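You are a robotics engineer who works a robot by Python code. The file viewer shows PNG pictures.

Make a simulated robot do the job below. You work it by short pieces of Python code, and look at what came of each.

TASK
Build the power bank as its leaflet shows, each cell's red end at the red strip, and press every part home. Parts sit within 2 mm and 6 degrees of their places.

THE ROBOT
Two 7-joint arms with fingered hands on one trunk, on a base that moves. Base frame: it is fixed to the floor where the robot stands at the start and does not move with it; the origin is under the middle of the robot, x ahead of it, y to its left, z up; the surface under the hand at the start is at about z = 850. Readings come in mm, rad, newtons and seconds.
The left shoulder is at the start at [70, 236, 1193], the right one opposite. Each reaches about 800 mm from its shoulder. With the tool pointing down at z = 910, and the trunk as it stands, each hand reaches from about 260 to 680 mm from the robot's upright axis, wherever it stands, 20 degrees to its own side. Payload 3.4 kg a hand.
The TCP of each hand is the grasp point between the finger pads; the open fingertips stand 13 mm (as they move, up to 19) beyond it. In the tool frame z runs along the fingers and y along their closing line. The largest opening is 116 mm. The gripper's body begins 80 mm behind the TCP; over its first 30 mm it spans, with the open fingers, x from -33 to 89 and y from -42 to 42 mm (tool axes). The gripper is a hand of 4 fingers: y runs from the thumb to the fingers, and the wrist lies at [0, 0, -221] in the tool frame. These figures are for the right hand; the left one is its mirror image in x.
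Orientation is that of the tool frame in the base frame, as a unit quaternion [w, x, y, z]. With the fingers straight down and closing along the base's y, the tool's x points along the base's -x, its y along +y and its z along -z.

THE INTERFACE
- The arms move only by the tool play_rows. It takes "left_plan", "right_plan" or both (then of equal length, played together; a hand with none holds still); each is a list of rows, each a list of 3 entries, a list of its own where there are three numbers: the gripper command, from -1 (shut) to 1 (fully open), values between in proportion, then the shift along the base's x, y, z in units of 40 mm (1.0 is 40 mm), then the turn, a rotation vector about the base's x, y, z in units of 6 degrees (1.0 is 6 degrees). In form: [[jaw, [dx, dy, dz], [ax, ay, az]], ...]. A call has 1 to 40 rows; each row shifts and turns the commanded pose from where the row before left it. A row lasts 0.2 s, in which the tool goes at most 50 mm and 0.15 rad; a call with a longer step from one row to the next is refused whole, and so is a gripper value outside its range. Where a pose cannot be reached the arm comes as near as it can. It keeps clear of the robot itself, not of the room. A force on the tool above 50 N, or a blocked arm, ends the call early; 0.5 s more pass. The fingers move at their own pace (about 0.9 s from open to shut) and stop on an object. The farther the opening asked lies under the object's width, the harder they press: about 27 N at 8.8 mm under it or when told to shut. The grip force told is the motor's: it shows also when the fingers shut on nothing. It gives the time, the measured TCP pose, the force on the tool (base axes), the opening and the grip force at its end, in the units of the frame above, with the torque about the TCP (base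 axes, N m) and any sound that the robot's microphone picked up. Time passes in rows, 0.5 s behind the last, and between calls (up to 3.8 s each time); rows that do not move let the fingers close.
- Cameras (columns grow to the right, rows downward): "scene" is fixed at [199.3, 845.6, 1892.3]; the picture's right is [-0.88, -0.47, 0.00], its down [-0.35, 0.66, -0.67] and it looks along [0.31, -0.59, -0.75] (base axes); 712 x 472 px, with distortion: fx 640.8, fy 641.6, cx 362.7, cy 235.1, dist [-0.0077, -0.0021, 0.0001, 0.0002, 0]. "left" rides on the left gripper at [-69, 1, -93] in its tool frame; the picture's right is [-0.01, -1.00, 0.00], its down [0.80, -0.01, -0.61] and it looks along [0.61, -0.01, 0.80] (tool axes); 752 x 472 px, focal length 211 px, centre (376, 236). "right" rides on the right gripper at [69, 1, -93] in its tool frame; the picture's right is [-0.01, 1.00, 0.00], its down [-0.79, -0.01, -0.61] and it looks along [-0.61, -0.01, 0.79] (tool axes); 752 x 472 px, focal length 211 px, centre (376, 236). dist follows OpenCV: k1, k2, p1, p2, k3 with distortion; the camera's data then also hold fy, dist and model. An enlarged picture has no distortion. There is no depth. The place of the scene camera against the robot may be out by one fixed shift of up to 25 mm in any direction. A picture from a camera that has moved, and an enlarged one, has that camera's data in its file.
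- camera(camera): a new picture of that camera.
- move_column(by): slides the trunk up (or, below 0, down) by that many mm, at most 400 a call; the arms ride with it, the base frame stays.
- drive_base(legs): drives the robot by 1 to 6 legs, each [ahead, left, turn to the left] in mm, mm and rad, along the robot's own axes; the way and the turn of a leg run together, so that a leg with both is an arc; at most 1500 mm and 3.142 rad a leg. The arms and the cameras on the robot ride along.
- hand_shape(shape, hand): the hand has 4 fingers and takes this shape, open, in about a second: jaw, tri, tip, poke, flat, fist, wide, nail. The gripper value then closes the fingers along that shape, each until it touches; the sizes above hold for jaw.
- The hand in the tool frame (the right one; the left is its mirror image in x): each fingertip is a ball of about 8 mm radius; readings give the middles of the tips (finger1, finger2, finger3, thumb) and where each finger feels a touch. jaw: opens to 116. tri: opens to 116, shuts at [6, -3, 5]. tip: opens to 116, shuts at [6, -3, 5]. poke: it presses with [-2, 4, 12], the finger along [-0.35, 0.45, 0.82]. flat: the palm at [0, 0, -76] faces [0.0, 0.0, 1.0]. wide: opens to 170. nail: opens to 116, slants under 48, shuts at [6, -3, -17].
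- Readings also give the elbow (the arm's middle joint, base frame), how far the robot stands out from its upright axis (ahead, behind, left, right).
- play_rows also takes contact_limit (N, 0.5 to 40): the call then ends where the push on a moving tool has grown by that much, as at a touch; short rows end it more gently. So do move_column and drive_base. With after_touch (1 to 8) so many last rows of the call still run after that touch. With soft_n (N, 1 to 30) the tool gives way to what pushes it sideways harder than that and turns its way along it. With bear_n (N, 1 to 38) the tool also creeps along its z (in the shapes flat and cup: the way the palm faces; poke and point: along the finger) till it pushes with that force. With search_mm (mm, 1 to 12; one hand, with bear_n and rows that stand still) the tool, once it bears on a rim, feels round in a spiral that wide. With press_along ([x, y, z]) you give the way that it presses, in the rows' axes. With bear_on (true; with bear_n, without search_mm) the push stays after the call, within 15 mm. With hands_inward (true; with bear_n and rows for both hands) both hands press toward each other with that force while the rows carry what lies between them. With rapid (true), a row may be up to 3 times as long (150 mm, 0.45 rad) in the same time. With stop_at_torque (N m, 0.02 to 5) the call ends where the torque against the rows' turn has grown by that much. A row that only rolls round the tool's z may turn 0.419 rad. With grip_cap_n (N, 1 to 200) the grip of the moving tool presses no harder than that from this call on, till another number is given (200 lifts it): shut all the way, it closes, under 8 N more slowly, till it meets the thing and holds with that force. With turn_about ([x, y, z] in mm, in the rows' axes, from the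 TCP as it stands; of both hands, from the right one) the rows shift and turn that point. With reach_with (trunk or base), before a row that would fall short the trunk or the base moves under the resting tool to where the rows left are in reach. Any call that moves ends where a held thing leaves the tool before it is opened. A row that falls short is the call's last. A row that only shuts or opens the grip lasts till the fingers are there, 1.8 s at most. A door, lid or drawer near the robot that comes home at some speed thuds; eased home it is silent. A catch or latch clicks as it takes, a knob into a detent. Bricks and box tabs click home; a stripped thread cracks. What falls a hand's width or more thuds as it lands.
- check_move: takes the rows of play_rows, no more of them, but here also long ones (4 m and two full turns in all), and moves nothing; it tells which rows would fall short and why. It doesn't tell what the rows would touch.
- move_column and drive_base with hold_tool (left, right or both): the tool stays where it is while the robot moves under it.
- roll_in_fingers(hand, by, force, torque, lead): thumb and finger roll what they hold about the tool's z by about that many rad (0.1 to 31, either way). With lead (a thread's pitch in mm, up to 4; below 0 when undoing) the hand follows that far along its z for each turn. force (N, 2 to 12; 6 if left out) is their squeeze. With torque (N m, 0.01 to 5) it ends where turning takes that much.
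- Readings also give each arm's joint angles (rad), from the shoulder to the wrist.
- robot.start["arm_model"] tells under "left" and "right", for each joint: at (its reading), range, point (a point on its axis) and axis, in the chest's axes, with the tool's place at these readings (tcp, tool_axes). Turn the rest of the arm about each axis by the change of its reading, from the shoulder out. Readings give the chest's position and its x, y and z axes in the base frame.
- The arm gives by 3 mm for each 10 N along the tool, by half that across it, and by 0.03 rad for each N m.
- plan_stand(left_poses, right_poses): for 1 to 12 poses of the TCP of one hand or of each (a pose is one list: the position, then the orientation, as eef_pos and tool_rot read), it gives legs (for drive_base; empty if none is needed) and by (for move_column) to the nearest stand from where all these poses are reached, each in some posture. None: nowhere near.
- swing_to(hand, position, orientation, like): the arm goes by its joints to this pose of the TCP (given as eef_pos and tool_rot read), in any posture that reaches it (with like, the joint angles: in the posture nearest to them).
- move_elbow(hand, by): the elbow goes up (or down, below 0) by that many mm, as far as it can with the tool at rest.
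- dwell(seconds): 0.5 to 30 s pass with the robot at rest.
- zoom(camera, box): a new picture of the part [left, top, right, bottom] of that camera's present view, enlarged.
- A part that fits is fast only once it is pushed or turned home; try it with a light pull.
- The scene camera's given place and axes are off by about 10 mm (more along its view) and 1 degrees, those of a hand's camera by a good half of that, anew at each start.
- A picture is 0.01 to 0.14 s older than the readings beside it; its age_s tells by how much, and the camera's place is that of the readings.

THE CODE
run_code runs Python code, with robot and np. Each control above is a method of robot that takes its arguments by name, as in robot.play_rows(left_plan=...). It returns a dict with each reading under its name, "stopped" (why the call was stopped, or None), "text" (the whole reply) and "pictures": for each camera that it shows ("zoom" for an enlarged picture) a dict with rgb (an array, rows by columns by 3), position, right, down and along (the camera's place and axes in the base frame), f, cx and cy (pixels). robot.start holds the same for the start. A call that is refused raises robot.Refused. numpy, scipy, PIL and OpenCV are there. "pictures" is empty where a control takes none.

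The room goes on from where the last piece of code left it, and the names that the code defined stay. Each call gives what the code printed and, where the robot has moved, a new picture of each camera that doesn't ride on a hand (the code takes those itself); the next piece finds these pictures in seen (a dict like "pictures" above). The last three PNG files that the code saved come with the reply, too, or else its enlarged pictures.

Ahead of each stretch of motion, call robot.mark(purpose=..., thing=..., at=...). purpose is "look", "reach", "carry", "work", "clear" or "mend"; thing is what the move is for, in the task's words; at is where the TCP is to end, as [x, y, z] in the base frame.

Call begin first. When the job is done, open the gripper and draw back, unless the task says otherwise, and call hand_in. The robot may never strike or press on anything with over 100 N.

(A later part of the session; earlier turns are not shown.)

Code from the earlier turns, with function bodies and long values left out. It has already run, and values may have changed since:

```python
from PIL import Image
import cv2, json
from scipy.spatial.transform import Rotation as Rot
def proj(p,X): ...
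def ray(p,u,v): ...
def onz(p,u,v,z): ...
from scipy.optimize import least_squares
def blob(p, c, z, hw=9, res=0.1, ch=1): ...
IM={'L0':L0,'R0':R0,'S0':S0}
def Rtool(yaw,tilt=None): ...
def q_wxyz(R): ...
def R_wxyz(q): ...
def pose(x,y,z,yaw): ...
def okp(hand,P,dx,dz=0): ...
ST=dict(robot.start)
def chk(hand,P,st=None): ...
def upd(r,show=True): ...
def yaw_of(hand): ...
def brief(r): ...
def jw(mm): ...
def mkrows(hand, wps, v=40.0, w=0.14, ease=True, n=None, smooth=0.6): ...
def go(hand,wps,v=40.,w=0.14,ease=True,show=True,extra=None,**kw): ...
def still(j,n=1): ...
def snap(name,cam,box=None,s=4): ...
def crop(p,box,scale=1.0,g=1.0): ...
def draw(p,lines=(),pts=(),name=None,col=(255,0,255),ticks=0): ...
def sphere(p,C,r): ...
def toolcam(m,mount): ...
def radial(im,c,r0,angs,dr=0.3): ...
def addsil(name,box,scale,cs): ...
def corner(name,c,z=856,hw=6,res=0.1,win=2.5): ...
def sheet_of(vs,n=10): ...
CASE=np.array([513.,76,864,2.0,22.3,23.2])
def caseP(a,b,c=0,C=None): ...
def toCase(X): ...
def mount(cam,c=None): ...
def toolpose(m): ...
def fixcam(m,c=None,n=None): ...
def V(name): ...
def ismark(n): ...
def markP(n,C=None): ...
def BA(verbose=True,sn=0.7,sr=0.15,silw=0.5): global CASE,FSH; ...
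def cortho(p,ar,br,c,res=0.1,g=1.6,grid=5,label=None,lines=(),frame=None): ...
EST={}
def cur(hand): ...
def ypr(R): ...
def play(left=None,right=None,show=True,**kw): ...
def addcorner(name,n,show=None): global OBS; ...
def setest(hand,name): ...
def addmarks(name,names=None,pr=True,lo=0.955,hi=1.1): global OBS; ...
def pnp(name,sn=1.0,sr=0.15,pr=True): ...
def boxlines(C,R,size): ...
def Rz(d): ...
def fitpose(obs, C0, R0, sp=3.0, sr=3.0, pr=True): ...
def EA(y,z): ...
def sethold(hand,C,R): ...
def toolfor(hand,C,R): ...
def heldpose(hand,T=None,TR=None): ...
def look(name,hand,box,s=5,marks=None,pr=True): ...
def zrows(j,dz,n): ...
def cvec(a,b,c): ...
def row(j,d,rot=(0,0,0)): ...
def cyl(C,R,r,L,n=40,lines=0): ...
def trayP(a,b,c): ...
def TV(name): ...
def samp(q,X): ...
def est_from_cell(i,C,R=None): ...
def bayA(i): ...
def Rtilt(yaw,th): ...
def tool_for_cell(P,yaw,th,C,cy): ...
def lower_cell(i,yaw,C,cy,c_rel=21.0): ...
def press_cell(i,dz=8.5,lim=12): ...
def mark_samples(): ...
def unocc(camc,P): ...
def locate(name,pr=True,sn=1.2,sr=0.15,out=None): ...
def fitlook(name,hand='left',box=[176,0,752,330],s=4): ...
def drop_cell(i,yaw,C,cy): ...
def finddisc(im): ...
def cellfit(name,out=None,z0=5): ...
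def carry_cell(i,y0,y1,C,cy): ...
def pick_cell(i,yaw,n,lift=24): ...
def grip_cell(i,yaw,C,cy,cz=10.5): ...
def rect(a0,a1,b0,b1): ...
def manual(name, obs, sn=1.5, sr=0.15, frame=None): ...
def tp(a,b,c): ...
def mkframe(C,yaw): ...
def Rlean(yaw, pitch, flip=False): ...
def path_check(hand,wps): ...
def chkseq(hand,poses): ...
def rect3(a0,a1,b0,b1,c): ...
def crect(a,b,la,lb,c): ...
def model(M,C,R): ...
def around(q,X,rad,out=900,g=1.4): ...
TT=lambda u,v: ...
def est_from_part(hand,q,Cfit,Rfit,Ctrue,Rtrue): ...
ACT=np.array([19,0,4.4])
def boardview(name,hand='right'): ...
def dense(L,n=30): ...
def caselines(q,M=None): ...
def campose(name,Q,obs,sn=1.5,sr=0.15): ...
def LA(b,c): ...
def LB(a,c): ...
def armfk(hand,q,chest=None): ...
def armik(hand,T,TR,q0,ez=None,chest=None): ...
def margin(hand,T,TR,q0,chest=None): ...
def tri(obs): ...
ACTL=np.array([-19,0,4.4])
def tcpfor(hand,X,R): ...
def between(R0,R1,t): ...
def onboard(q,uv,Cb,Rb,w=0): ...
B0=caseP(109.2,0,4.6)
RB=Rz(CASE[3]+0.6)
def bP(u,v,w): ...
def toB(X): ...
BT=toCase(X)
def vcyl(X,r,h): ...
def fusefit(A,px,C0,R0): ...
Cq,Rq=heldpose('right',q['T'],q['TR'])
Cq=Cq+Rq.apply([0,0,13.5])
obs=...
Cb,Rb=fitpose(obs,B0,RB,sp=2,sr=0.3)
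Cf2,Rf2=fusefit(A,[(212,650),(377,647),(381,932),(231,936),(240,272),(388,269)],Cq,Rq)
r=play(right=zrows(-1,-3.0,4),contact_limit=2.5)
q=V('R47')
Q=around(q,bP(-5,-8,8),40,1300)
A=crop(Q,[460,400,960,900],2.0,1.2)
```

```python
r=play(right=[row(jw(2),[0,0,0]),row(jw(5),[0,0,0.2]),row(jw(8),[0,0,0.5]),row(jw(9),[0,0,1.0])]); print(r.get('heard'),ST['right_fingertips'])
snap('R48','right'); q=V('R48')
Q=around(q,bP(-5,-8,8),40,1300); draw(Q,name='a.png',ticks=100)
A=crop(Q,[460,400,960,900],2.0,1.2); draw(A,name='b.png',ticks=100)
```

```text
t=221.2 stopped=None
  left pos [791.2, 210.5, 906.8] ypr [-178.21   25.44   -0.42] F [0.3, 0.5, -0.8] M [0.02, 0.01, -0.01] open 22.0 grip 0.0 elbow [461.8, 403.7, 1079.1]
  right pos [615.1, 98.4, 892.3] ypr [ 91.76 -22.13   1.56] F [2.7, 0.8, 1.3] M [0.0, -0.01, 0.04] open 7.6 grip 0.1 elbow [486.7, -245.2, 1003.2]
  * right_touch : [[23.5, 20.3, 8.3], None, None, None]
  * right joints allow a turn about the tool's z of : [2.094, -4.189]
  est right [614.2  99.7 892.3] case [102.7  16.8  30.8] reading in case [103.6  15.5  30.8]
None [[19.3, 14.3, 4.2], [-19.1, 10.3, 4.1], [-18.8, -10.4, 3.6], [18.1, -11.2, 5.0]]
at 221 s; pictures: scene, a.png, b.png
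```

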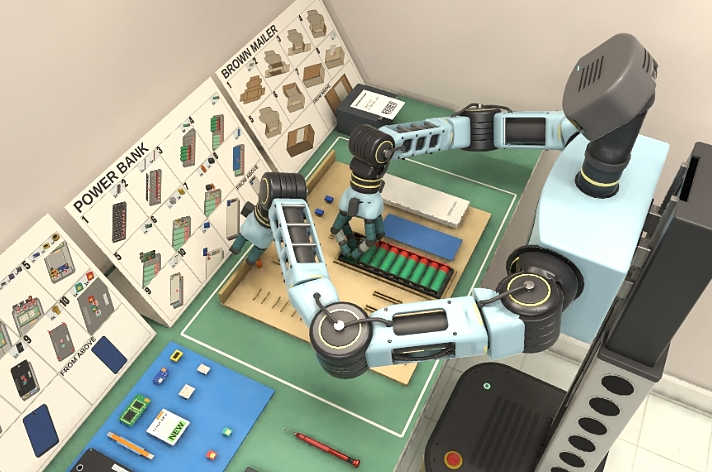

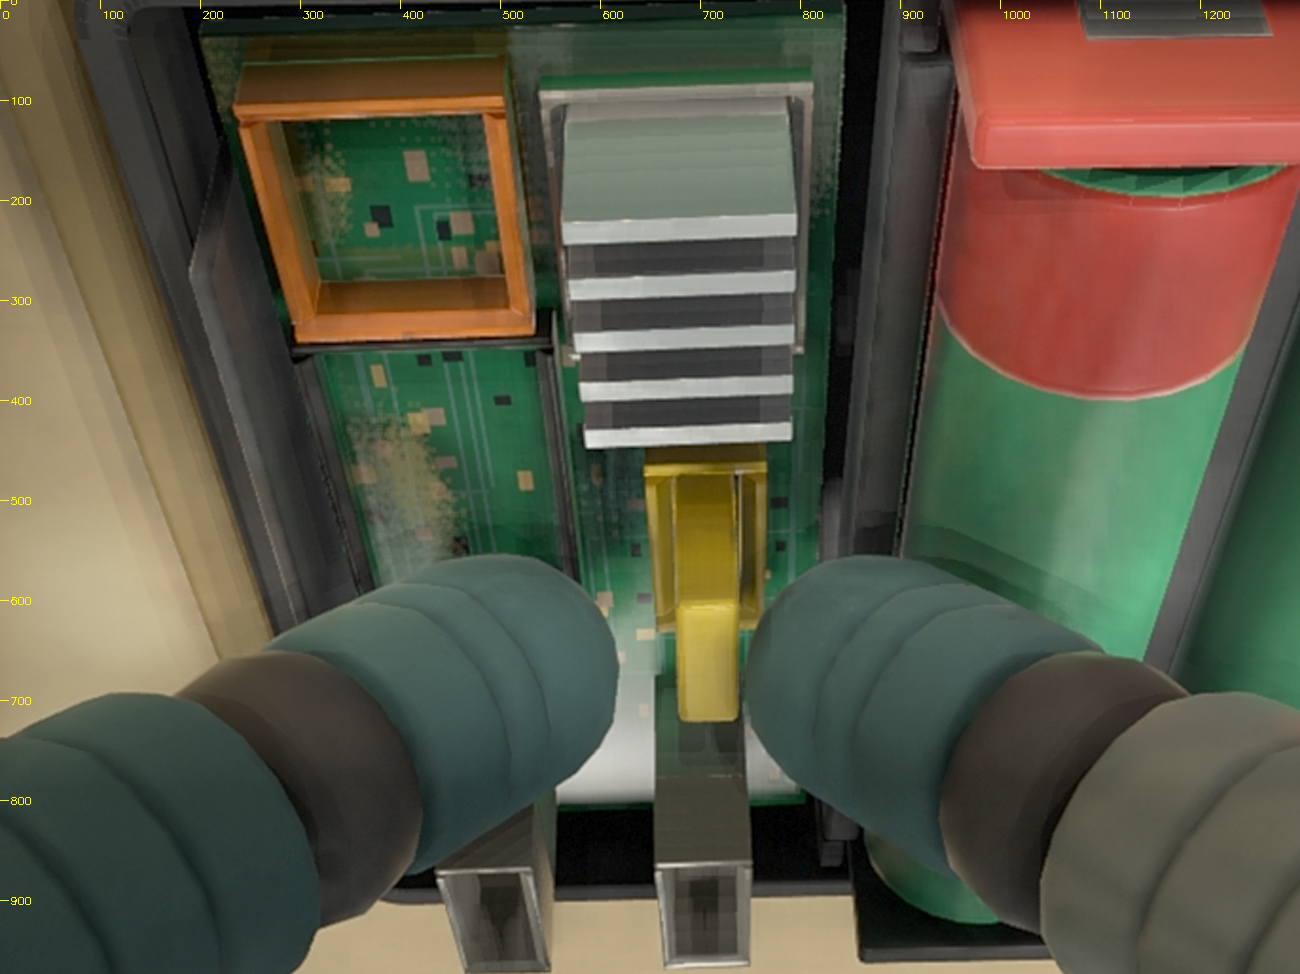

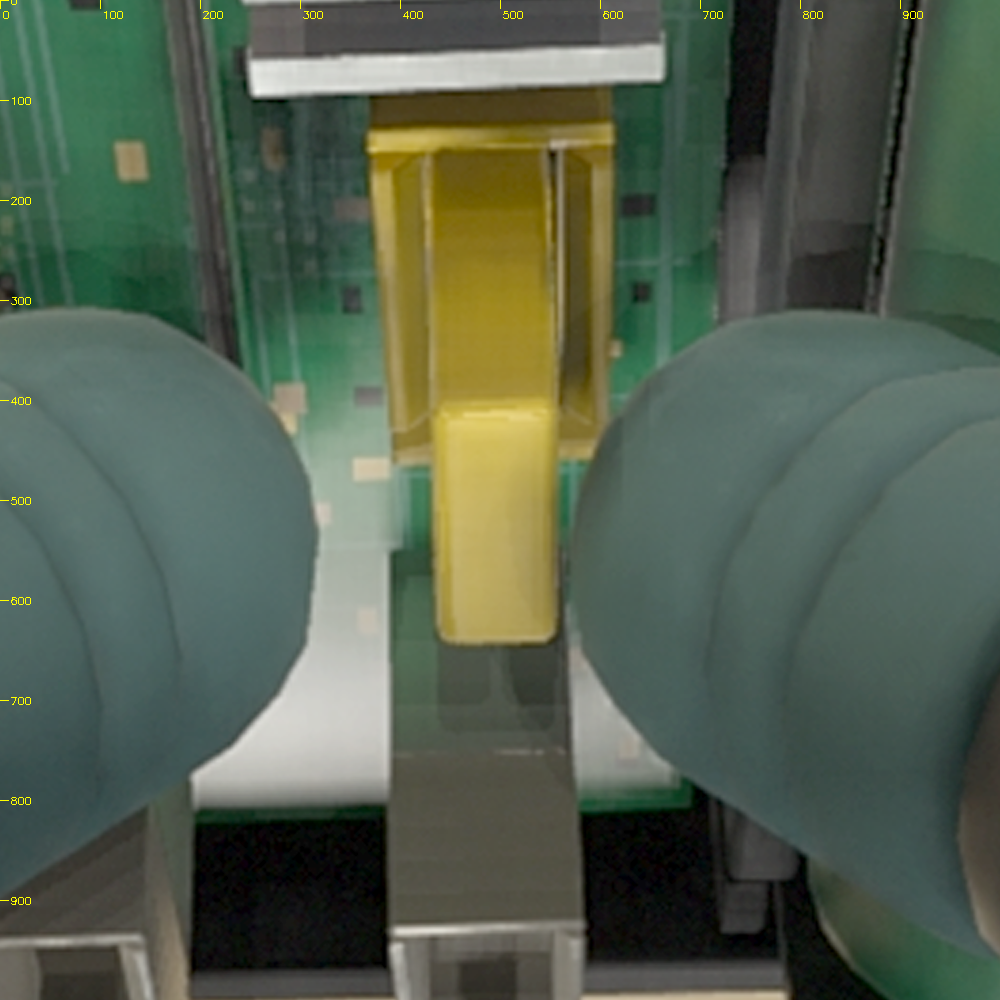

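```python
robot.mark(purpose='work',thing='fuse',at=[float(x) for x in cur('right')[0]+[0,0,4]])
r=play(right=[row(jw(9),[0,0,4.5]),row(jw(4),RB.apply([-0.8,0,3.5])),row(-1,[0,0,0.5])]); print(r.get('heard'),ST['right_fingertips'])
snap('R49','right'); q=V('R49')
Q=around(q,bP(-5,-8,8),40,1300); draw(Q,name='a.png',ticks=100)
```

```text
t=222.8 stopped=None
  left pos [790.9, 210.5, 907.0] ypr [-178.21   25.44   -0.42] F [0.3, 0.6, -0.6] M [-0.01, -0.02, 0.0] open 22.0 grip 0.1 elbow [461.0, 404.2, 1077.0]
  right pos [612.6, 99.3, 900.5] ypr [ 91.61 -22.21   1.5 ] F [0.6, 0.0, -0.1] M [-0.03, -0.03, 0.02] open 0.0 grip 10.2 elbow [487.6, -242.3, 1006.5]
  * right joints allow a turn about the tool's z of : [2.094, -4.189]
  est right [613.4  99.7 900.8] case [101.9  16.8  39.3] reading in case [101.1  16.4  39. ]
None [[18.4, 5.9, 6.1], [-19.3, 4.7, 4.5], [-17.9, -4.3, 5.3], [18.0, -4.4, 4.4]]
at 223 s; pictures: scene, a.png
```

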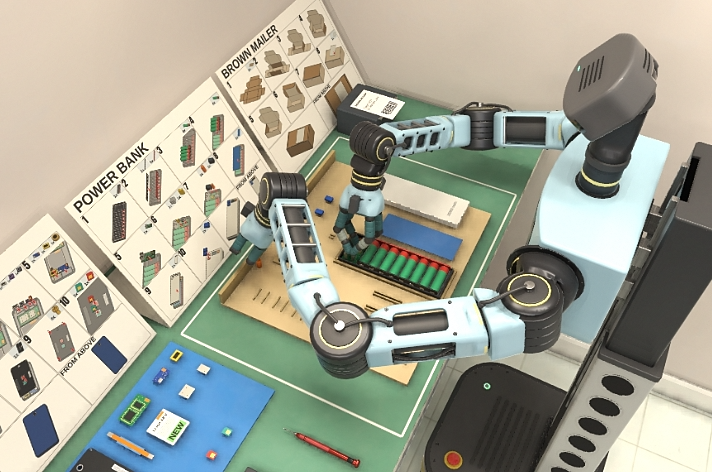

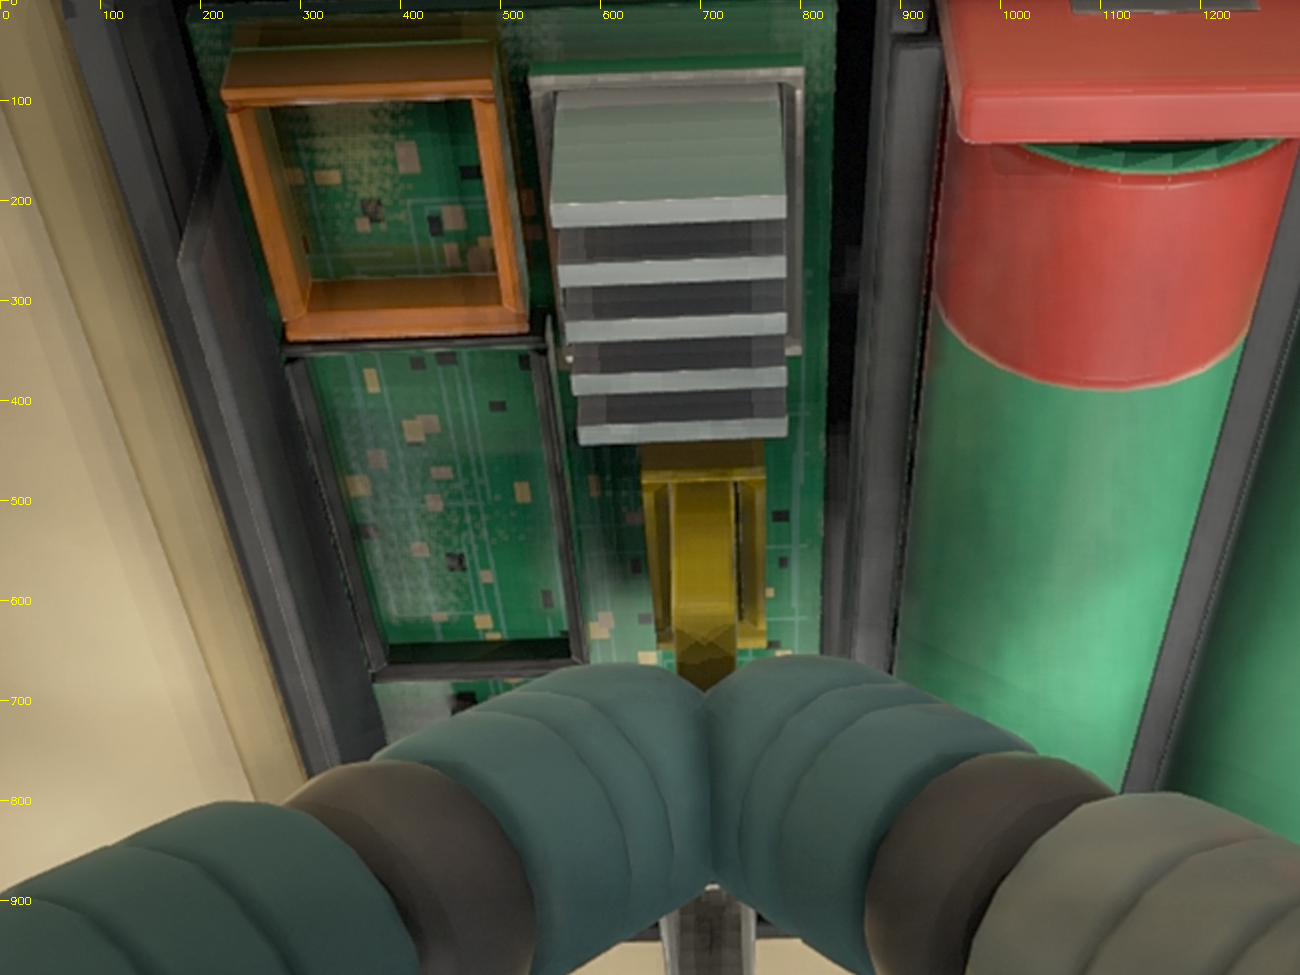

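```python
r=play(right=zrows(-1,-9,6),contact_limit=7); print(r.get('heard'),ST['right_fingertips'])
snap('R50','right'); q=V('R50')
Q=around(q,bP(-5,-8,8),40,1300); draw(Q,name='a.png',ticks=100)
```

```text
t=224.7 stopped=stopped in row 6 (right hand): the force on the tool changed by as much as was asked; the commanded pose now lies on the row's line, as far along as the tool got
  left pos [790.9, 210.4, 906.9] ypr [-178.21   25.44   -0.42] F [0.4, -0.9, 0.4] M [0.01, -0.02, 0.05] open 22.0 grip 0.1 elbow [461.0, 404.2, 1077.0]
  right pos [612.8, 98.7, 897.0] ypr [ 91.59 -22.13   1.59] F [-1.1, -0.4, 3.2] M [-0.06, 0.02, 0.01] open 0.0 grip 9.7 elbow [488.1, -245.6, 1005.9]
  * right joints allow a turn about the tool's z of : [2.094, -4.189]
  * heard : snap
  * stopped in row 6 (right hand) : the force on the tool changed by as much as was asked; the commanded pose now lies on the row's line, as far along as the tool got
  est right [612.8  98.7 897. ] case [101.3  15.8  35.5] reading in case [101.3  15.8  35.5]
snap [[19.1, 5.0, 3.9], [-19.3, 4.7, 4.5], [-19.3, -5.5, 4.5], [18.3, -2.7, 4.1]]
at 225 s; pictures: scene, a.png
```

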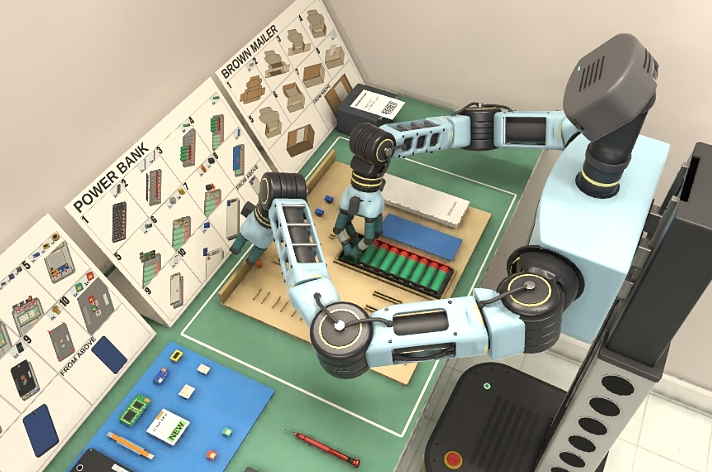

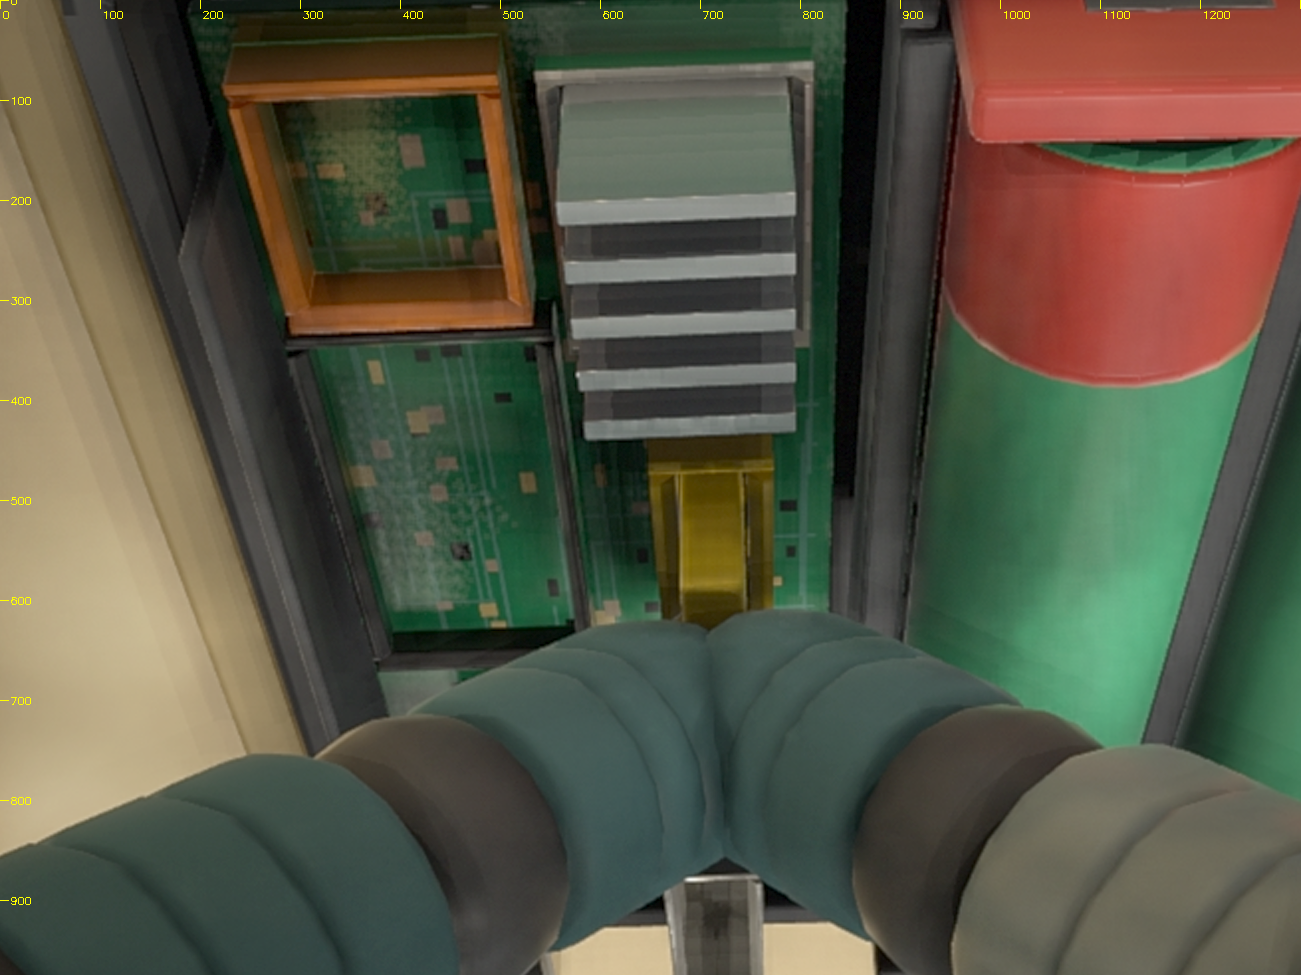

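```python
X=caseP(190,-100,8); ims=[]; VV={}
snap('S32','scene',[290,170,400,260],6)
for n in ['R0','R1','R20','R21','R26','R30','R32','L30','L33','L32','L26','L21','L20','R39','L39','S32','S1']:
    try: q=V(n) if n[0]!='S' else IM[n]
    except Exception as e: print(n,e); continue
    uv=proj(q,X); H,W=q['rgb'].shape[:2]
    if 0<uv[0]<W and 0<uv[1]<H and (X-q['position'])@q['along']>0 and len(ims)<12:
        VV[n]=around(q,X,32,480,1.5); im=draw(VV[n],pts=[X]); cv2.putText(im,n+' %s'%np.round(toCase(q['position'])),(5,15),0,0.5,(255,0,0)); ims.append(cv2.resize(im,(480,360)))
while len(ims)%3: ims.append(np.zeros_like(ims[0]))
Image.fromarray(np.vstack([np.hstack(ims[i:i+3]) for i in range(0,len(ims),3)])).save('a.png')
s=snap('S33','scene',[60,75,300,330],6); Image.fromarray(s['rgb']).save('b.png')
```

```text
at 225 s; pictures: a.png, b.png
```

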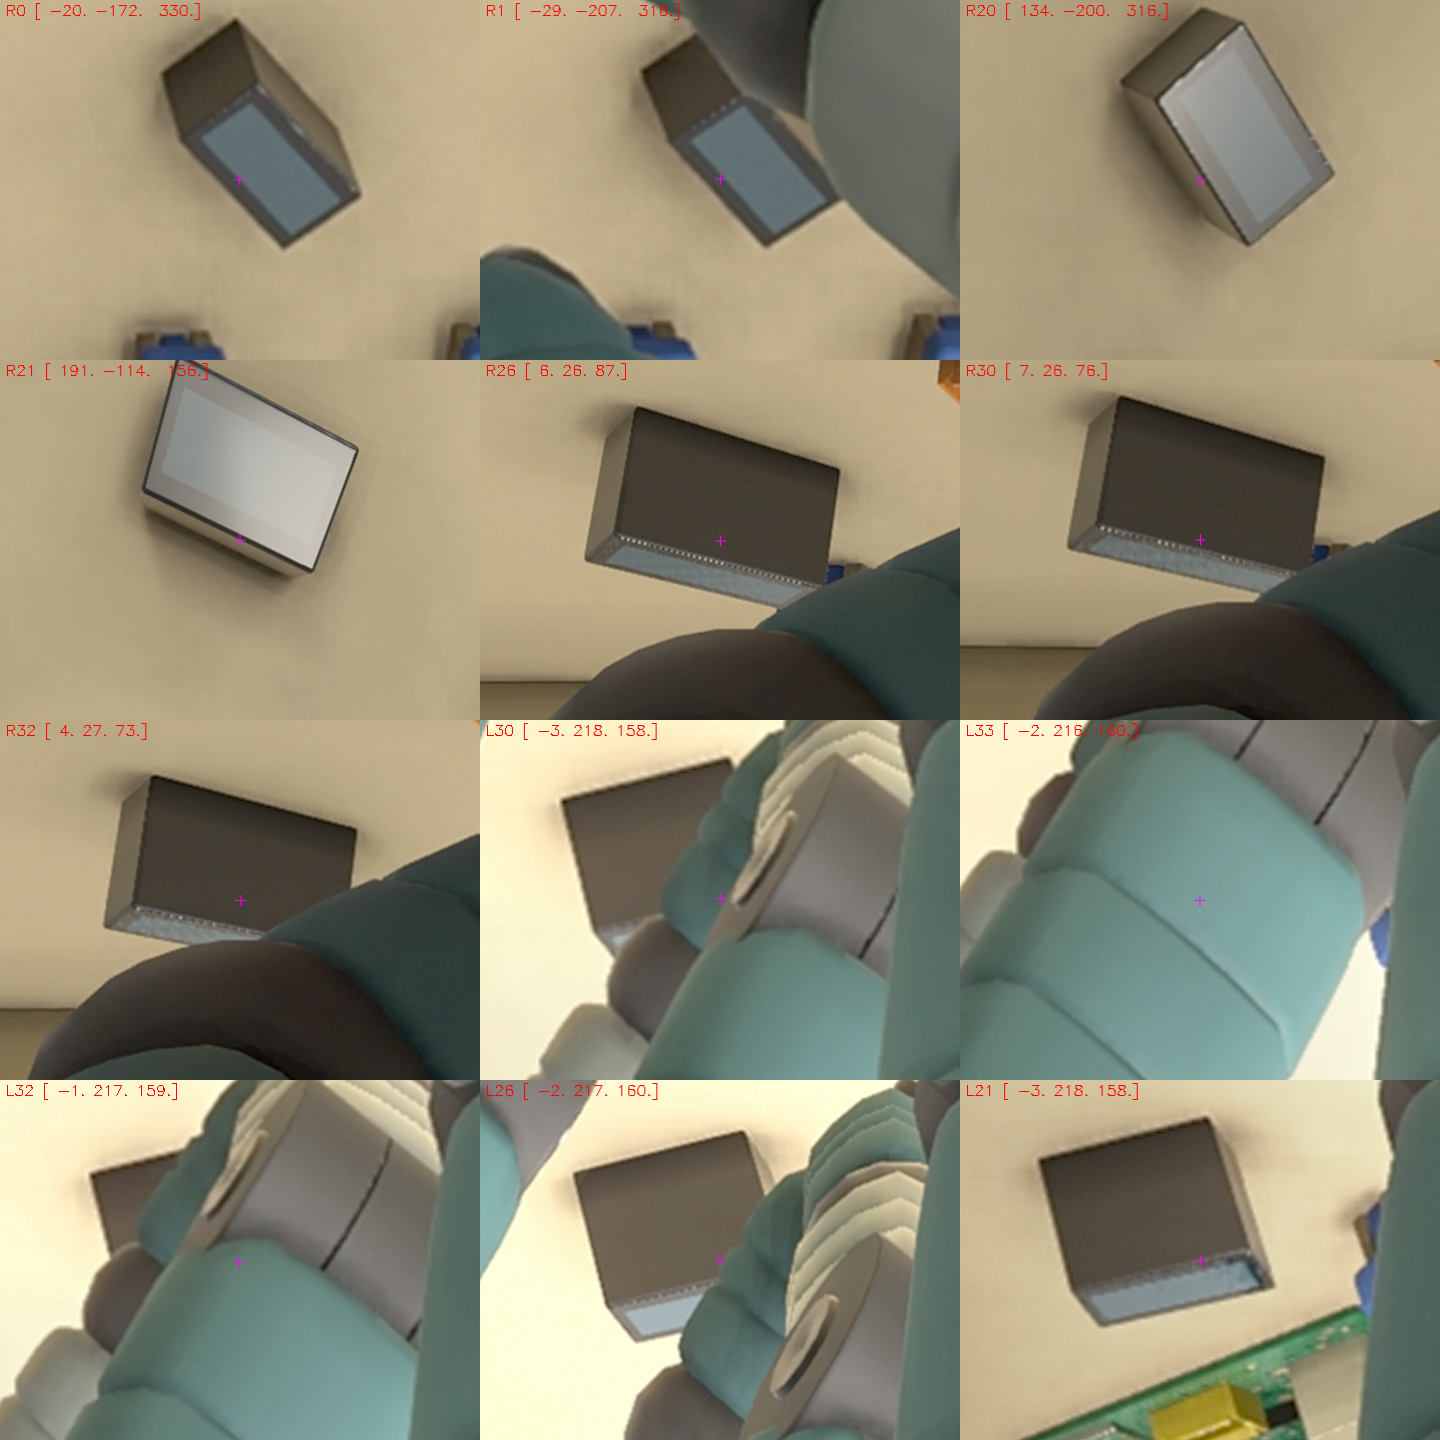

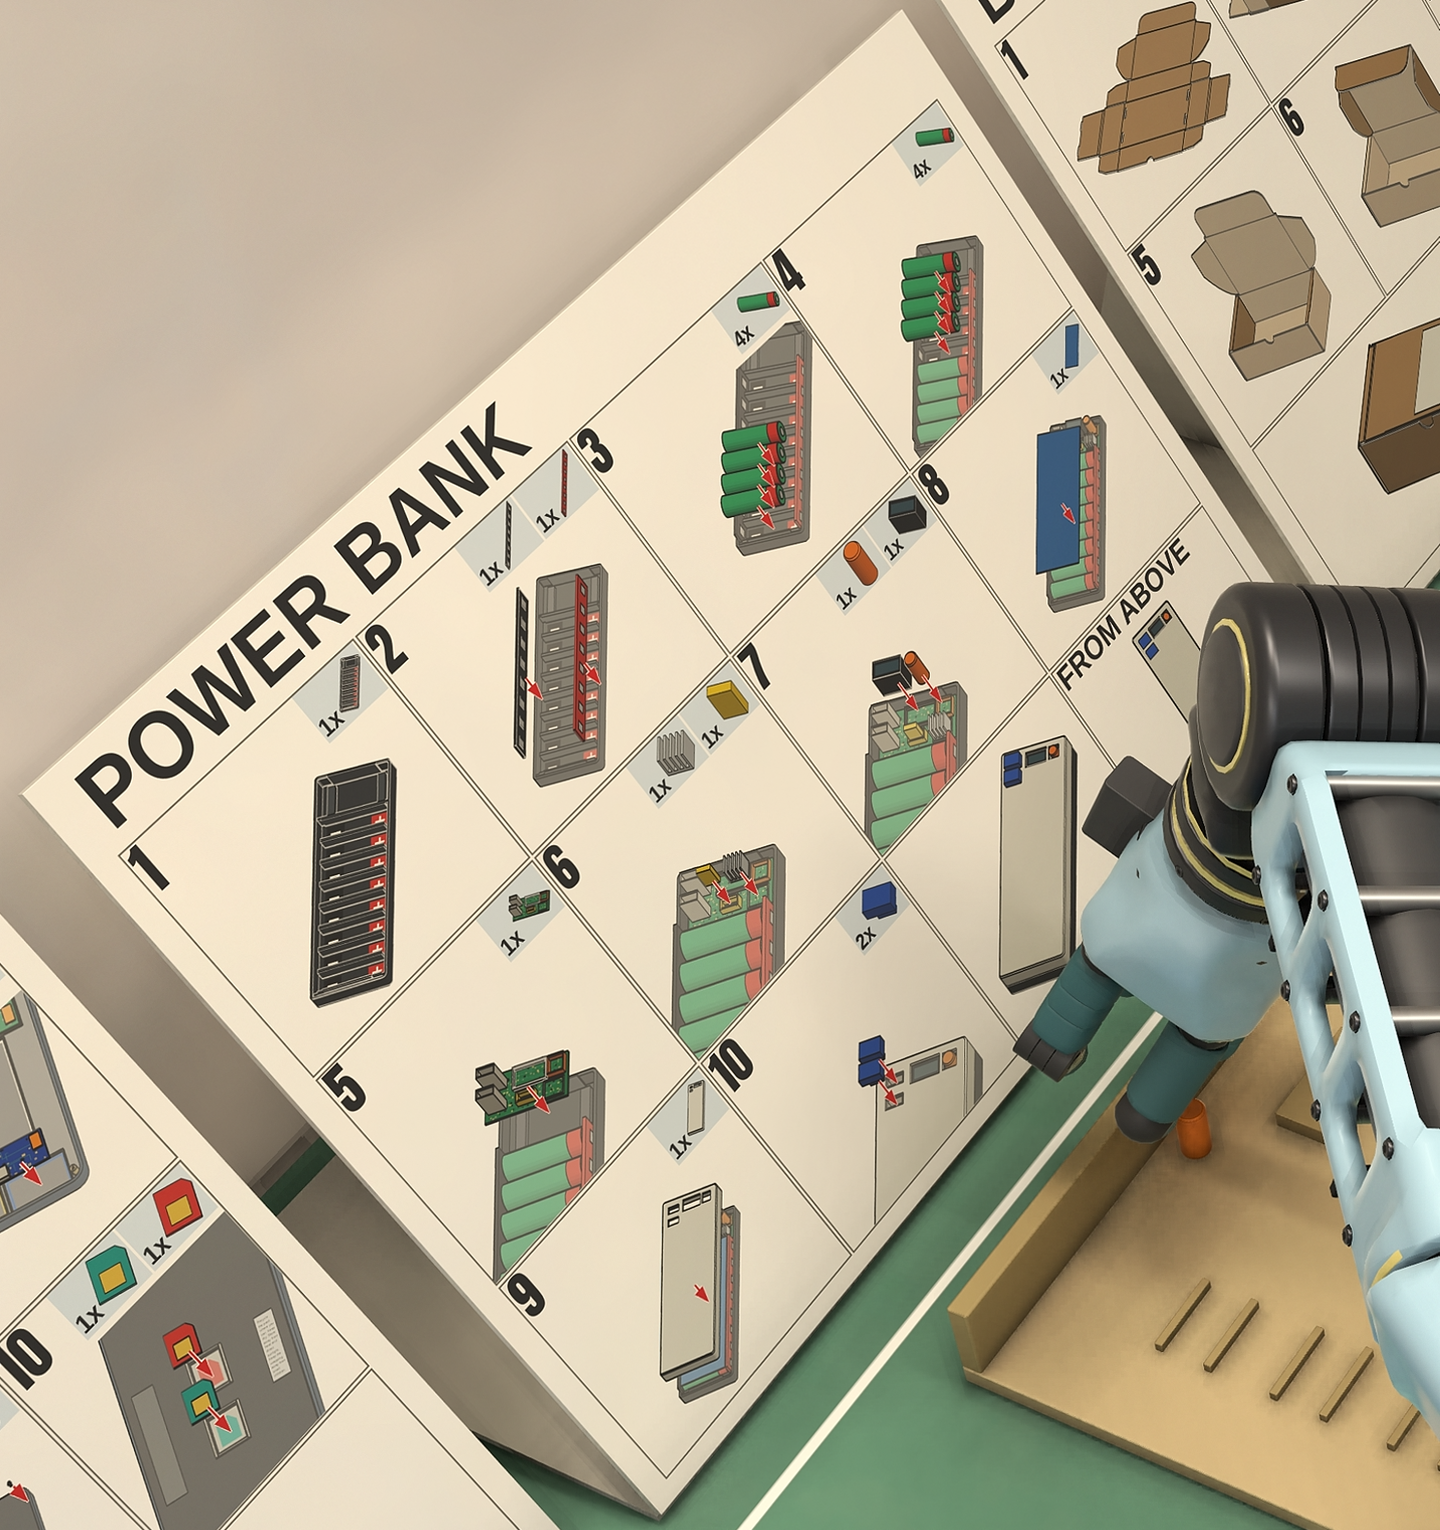

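```python
P=[]
for a,b,c in [((181,137),(197,99),(105,200)),((256,86),(284,23),(138,173)),((362,196),(376,174),None),((284,249),(289,247),None)]:
    o=[(VV['R0'],a),(VV['R20'],b)]+([(VV['R26'],c)] if c else [])
    X,e=tri(o); P.append(toCase(X)); print(np.round(P[-1],1),e)
P=np.array(P); Cm=P.mean(0); u=(P[2]+P[3]-P[0]-P[1])/2; v=(P[1]+P[2]-P[0]-P[3])/2
print(Cm,np.linalg.norm(u),np.linalg.norm(v),np.degrees(np.arctan2(u[1],u[0])),np.degrees(np.arctan2(-v[0],v[1])))
DT=Cm.copy()
for uv in [(142,130),(179,-3),(359,89),(313,213)]: print(np.round(toCase(onz(VV['R21'],*uv,CASE[2]+Cm[2])),1))
# button fit
snap('L45','left'); q2=V('L45'); Q2=around(q2,caseP(268.4,123.1,10),22,900); draw(Q2,name='a.png',ticks=100)
```

```text
[ 179.  -109.4   14.9] [0.39, 0.05, 0.34]
[ 171.4 -100.1   14.8] [0.51, 0.36, 0.34]
[188.7 -85.1  15.1] [0.29, 0.29]
[197.  -94.4  14.5] [0.22, 0.22]
[184.04226532 -97.24384061  14.82143974] 23.18511911319437 12.246310434626793 40.416741972481496 40.598704078731075
[ 179.8 -109.1   14.8]
[171.9 -99.7  14.8]
[189.5 -84.4  14.8]
[197.7 -93.8  14.8]
at 225 s; pictures: a.png
```

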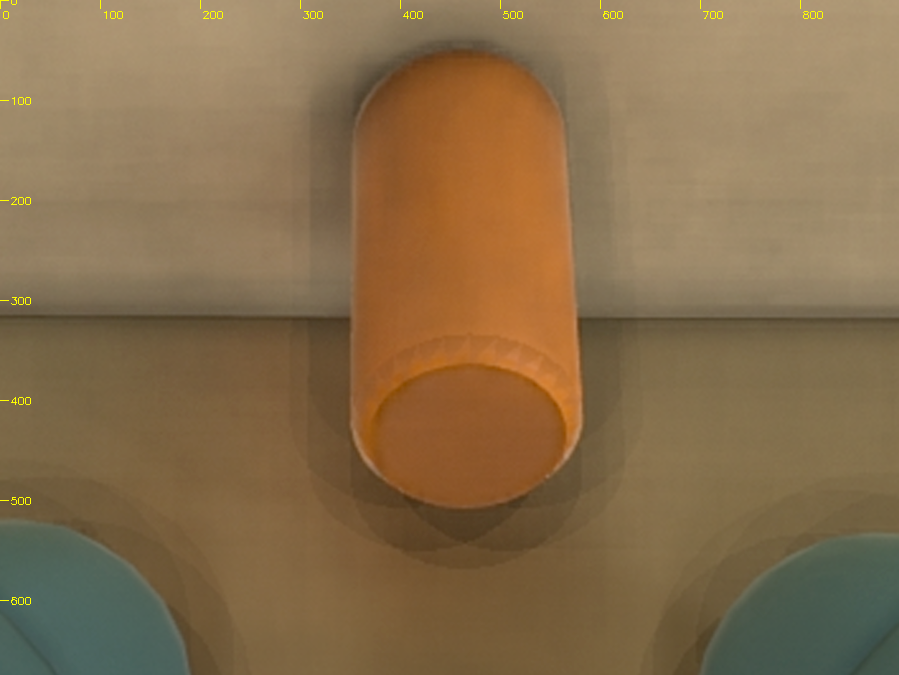

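```python
def cylfit(q,obs,C0,R0,r=5.5,h=20,sp=1.0,sr=1.0):
    # obs: ('top',uv) centre of top; ('side',uv) silhouette; ('low',uv) point on the lower rim (w=-h+0.3, r-0.3)
    t=np.linspace(0,2*np.pi,720)
    def f(x,d=False):
        R=Rot.from_rotvec(np.radians([x[3],x[4],0]))*R0; C=C0+x[:3]; ax=R.apply([0,0,1]); res=[]
        for k,uv in obs:
            dd=ray(q,*uv); dd=dd/np.linalg.norm(dd); w=C-q['position']
            if k=='top':
                a=np.cross(dd,q['down']); a/=np.linalg.norm(a); res+=[w@a,w@np.cross(dd,a)]
            elif k=='side':
                n=np.cross(ax,dd); n/=np.linalg.norm(n); res.append(abs(w@n)-r)
            else:
                c=C-ax*(h-0.3); s=((c-q['position'])@ax)/(dd@ax); res.append(np.linalg.norm(q['position']+s*dd-c)-(r-0.3))
        if d: return np.array(res)
        return np.r_[np.array(res)/0.12,x[:3]/sp,x[3:]/sr]
    x=least_squares(f,np.zeros(5),loss='soft_l1').x
    R=Rot.from_rotvec(np.radians([x[3],x[4],0]))*R0; print('top',np.round(toCase(C0+x[:3]),2),'axis',np.round(np.degrees(R.apply([0,0,1])[:2]),1),'res',np.round(f(x,1),2)); return C0+x[:3],R
Cu,Ru=cylfit(Q2,[('top',(470,436)),('side',(351,400)),('side',(582,400)),('side',(354,140)),('side',(567,140)),('low',(461,47))],caseP(*BT),Rot.identity(),sr=0.3)
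print('ball mid',toCase(Q2['T']+Q2['TR'].apply(ACTL)),ypr(Q2['TR']))
print([np.round(toCase(onz(Q2,u,318,CASE[2]-3)),1) for u in (100,800)])
RR=Rlean(CASE[3]+40.5,12); qR=np.array(ST['right_joint angles'])
print(margin('right',tcpfor('right',caseP(184.3,-97.1,12.8),RR),RR,qR))
```

```text
top [267.26 123.83  17.07] axis [ 0.2 -0.1] res [ 0.08  0.31  0.01 -0.12 -0.11 -0.04  0.2 ]
ball mid [268.44470826 122.46987577  32.02599549] [-178.38562475   25.35383882   -0.37398699]
[array([279.3, 104.1,  -3. ]), array([279.2, 143.5,  -3. ])]
(np.float64(0.582), array([ 1.47,  0.3 , -1.46,  1.35, -1.74,  1.43,  1.87]), array([ 501., -278., 1086.]))
at 225 s; pictures: none, as the robot has not moved
```

```python
EST['left']=(Q2['T'].copy(),Q2['TR'])
RL=Rlean(CASE[3],25,True); GL=Cu+[0,0,-3.0]; TL=tcpfor('left',GL,RL)
pr,Rr=cur('right'); TRr=tcpfor('right',caseP(184.3,-97.1,32),RR)
robot.mark(purpose='reach',thing='button and display',at=[float(x) for x in TL])
rr=mkrows('right',[(pr+[0,0,18],Rr,jw(4)),(TRr+[-14,14,12],between(Rr,RR,0.85),jw(26)),(TRr,RR,jw(26))],v=22,w=0.12)
rl=mkrows('left',[(TL+[0,0,10],RL,jw(22)),(TL,RL,jw(20))],v=4,n=len(rr))
r=play(left=rl,right=rr); print(r.get('heard'))
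snap('L46','left'); snap('R51','right')
q2=V('L46'); Q2=around(q2,q2['T']+q2['TR'].apply(ACTL),28,1000); draw(Q2,name='a.png',ticks=100)
DM=[rect3(-11.8,11.8,-6.3,6.3,0),rect3(-11.8,11.8,-6.3,6.3,-17.8)]
q=V('R51'); Q=around(q,caseP(184.3,-97.1,10),36,1100); draw(Q,model(DM,caseP(184.3,-97.1,14.8),Rz(CASE[3]+40.5)),name='b.png',ticks=100)
```

```text
t=227.3 stopped=None
  left pos [790.5, 212.1, 888.5] ypr [-1.7823e+02  2.4850e+01  4.0000e-02] F [0.7, -1.2, -0.2] M [0.03, 0.03, -0.01] open 20.5 grip 0.0 elbow [458.5, 402.8, 1072.2]
  right pos [713.5, 0.3, 900.7] ypr [ 42.43 -12.26   0.17] F [0.2, 0.0, 0.1] M [-0.02, -0.03, 0.0] open 25.9 grip 0.1 elbow [496.7, -262.1, 1034.6]
  * left joints allow a turn about the tool's z of : [5.411, -1.047]
  * right joints allow a turn about the tool's z of : [1.571, -4.887]
  est left [790.4 212.7 887.6] case [282.6 123.8  26.1] reading in case [282.7 123.2  27. ]
  est right [7.126e+02 5.000e-01 9.017e+02] case [197.7 -85.6  40.3] reading in case [198.6 -85.9  39.2]
None
at 227 s; pictures: scene, a.png, b.png
```

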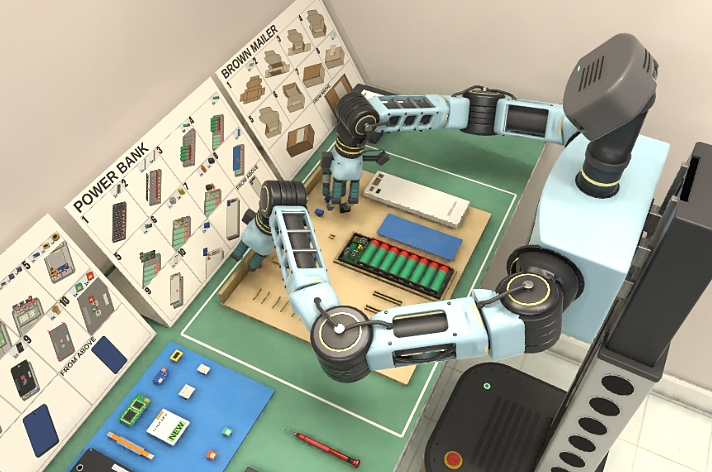

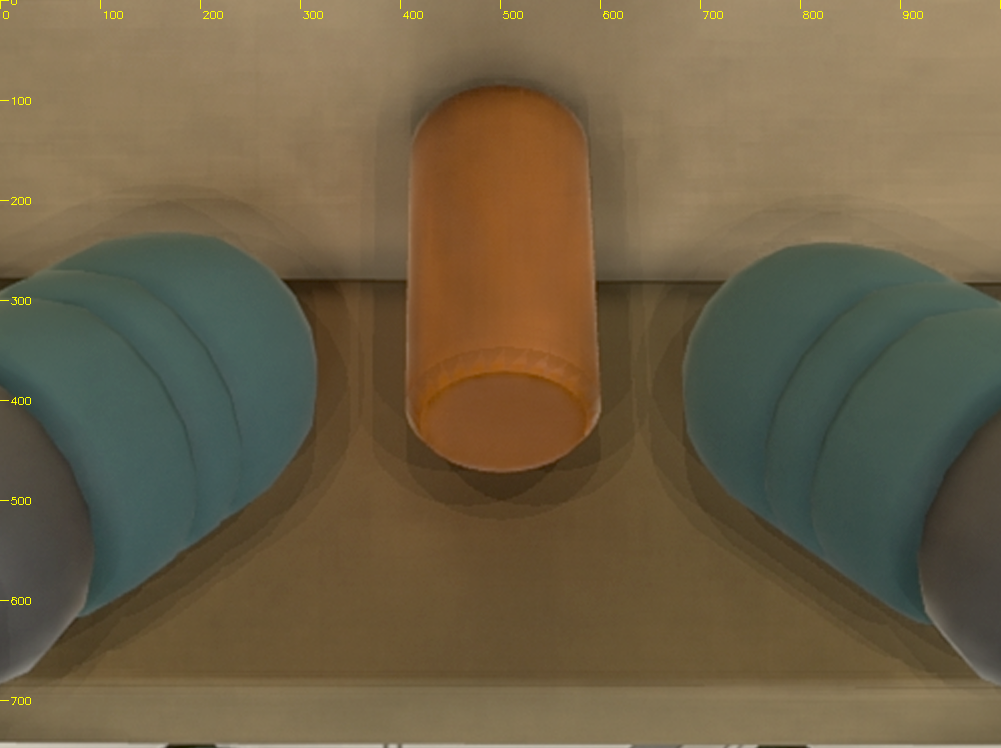

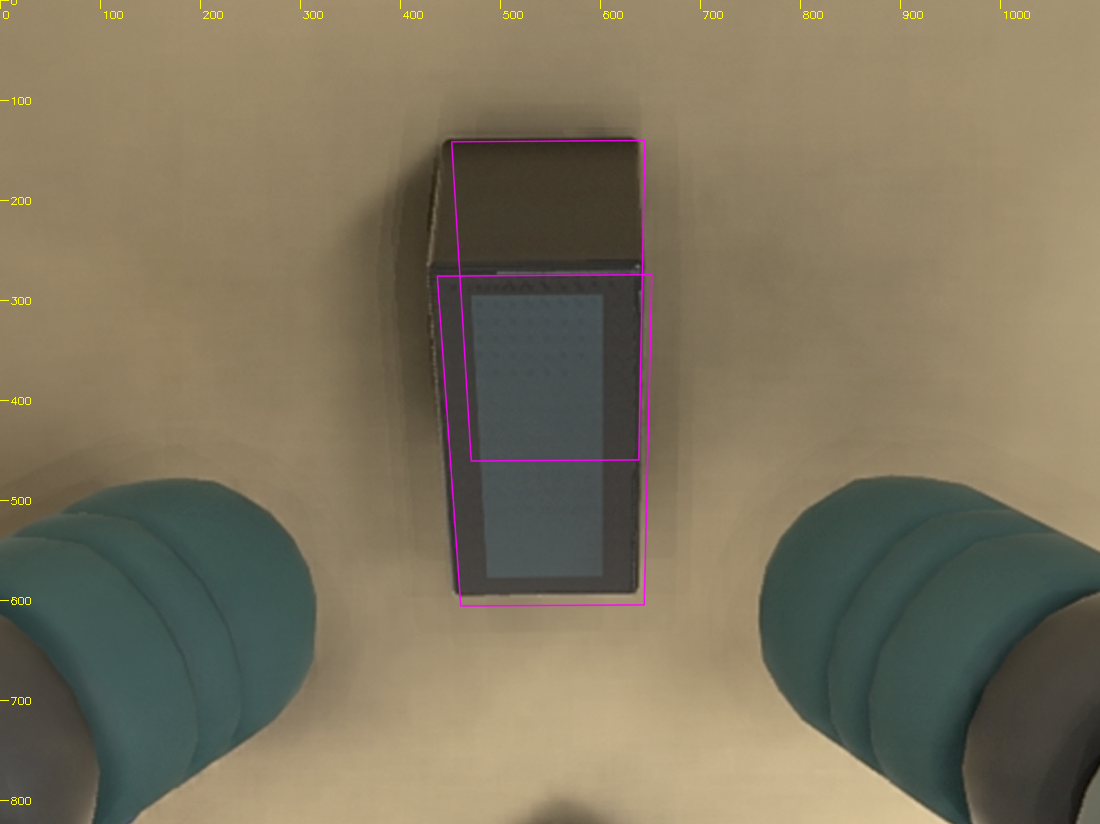

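```python
Cu,Ru=cylfit(Q2,[('top',(503,421)),('side',(406,390)),('side',(600,390)),('side',(411,160)),('side',(588,160)),('low',(500,83))],Q2['T']+Q2['TR'].apply(ACTL)+[0,0,3],Rot.identity(),sr=0.3)
print('button top rel ball mid',toCase(Cu)-toCase(Q2['T']+Q2['TR'].apply(ACTL)))
DL,DW,DH=11.8,6.3,17.3
def dispfit(A,px,C0,R0,sp=1.0,sr=0.4):
    M=[(-DL,-DW,0),(-DL,DW,0),(DL,DW,0),(DL,-DW,0),(-DL,-DW,-DH),(-DL,DW,-DH)]
    return fitpose([(A,m,p) for m,p in zip(M,px) if p is not None],C0,R0,sp=sp,sr=sr)
Cd,Rd=dispfit(Q,[(428,266),(643,265),(639,595),(452,596),(443,138),(640,137)],caseP(184.3,-97.1,14.8),Rz(CASE[3]+40.5))
print('ball mid',toCase(Q['T']+Q['TR'].apply(ACT)))
SCR=[np.round(onboard(Q,uv,Cd,Rd),2) for uv in [(472,295),(603,295),(602,577),(487,577)]]; print(SCR)
```

```text
top [266.97 124.21  19.05] axis [ 0.1 -0. ] res [-0.01  0.27 -0.13 -0.13 -0.2  -0.16  0.15]
button top rel ball mid [-0.22678291  0.08061852  3.03229167]
pos(case) [184.4  -97.66  14.19] ypr(case) [40.52 -0.07  0.1 ] sd [0.2  0.17 0.46 0.31 0.31 0.26]
 res [-0.06 -0.01 -0.01  0.01  0.14 -0.08 -0.12 -0.08 -0.09  0.07  0.15  0.09]
ball mid [185.05571287 -97.24146901  30.88181387]
[array([-10.01,  -3.87,   0.  ]), array([-9.96,  3.94,  0.  ]), array([10.2 ,  3.89,  0.  ]), array([10.15, -3.94,  0.  ])]
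at 227 s; pictures: none, as the robot has not moved
```

```python
EST['right']=(Q['T'].copy(),Q['TR'])
RR=Rlean(CASE[3]+40.5,12); GR=Cd+[0,0,-2.0]; TRr=tcpfor('right',GR,RR)
rr=mkrows('right',[(TRr+[0,0,10],RR,jw(24)),(TRr,RR,jw(22))],v=6,n=5)
r=play(left=still(-1,5),right=rr,grip_cap_n=10); print(r.get('heard'),ST['left_fingertips'])
snap('L47','left'); snap('R52','right')
q2=V('L47'); Q2=around(q2,q2['T']+q2['TR'].apply(ACTL),28,1000); draw(Q2,name='a.png',ticks=100)
q=V('R52'); Q=around(q,q['T']+q['TR'].apply(ACT),30,1100); draw(Q,name='b.png',ticks=100)
```

```text
t=228.9 stopped=None
  left pos [790.6, 212.1, 888.4] ypr [-1.782e+02  2.484e+01  1.600e-01] F [-0.5, -0.8, 0.0] M [0.01, 0.05, 0.0] open 4.0 grip 10.3 elbow [458.5, 402.8, 1072.2]
  right pos [712.4, -0.3, 881.9] ypr [ 42.47 -11.98  -0.22] F [-0.2, 0.8, -1.2] M [0.0, 0.03, 0.03] open 22.6 grip 0.0 elbow [489.9, -264.8, 1028.2]
  * left_touch : [[-16.9, 5.9, 4.6], None, None, [-18.3, -3.9, 5.6]]
  * left joints allow a turn about the tool's z of : [5.411, -1.047]
  * right joints allow a turn about the tool's z of : [1.571, -4.887]
  est left [790.4 212.7 887.6] case [282.6 123.8  26.1] reading in case [282.8 123.2  26.9]
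  est right [712.7  -0.  881.9] case [197.8 -86.2  20.4] reading in case [197.5 -86.4  20.4]
None [[-19.4, 11.7, 4.9], [19.0, 6.5, 3.1], [19.1, -6.1, 4.5], [-17.8, -9.0, 3.2]]
at 229 s; pictures: scene, a.png, b.png
```

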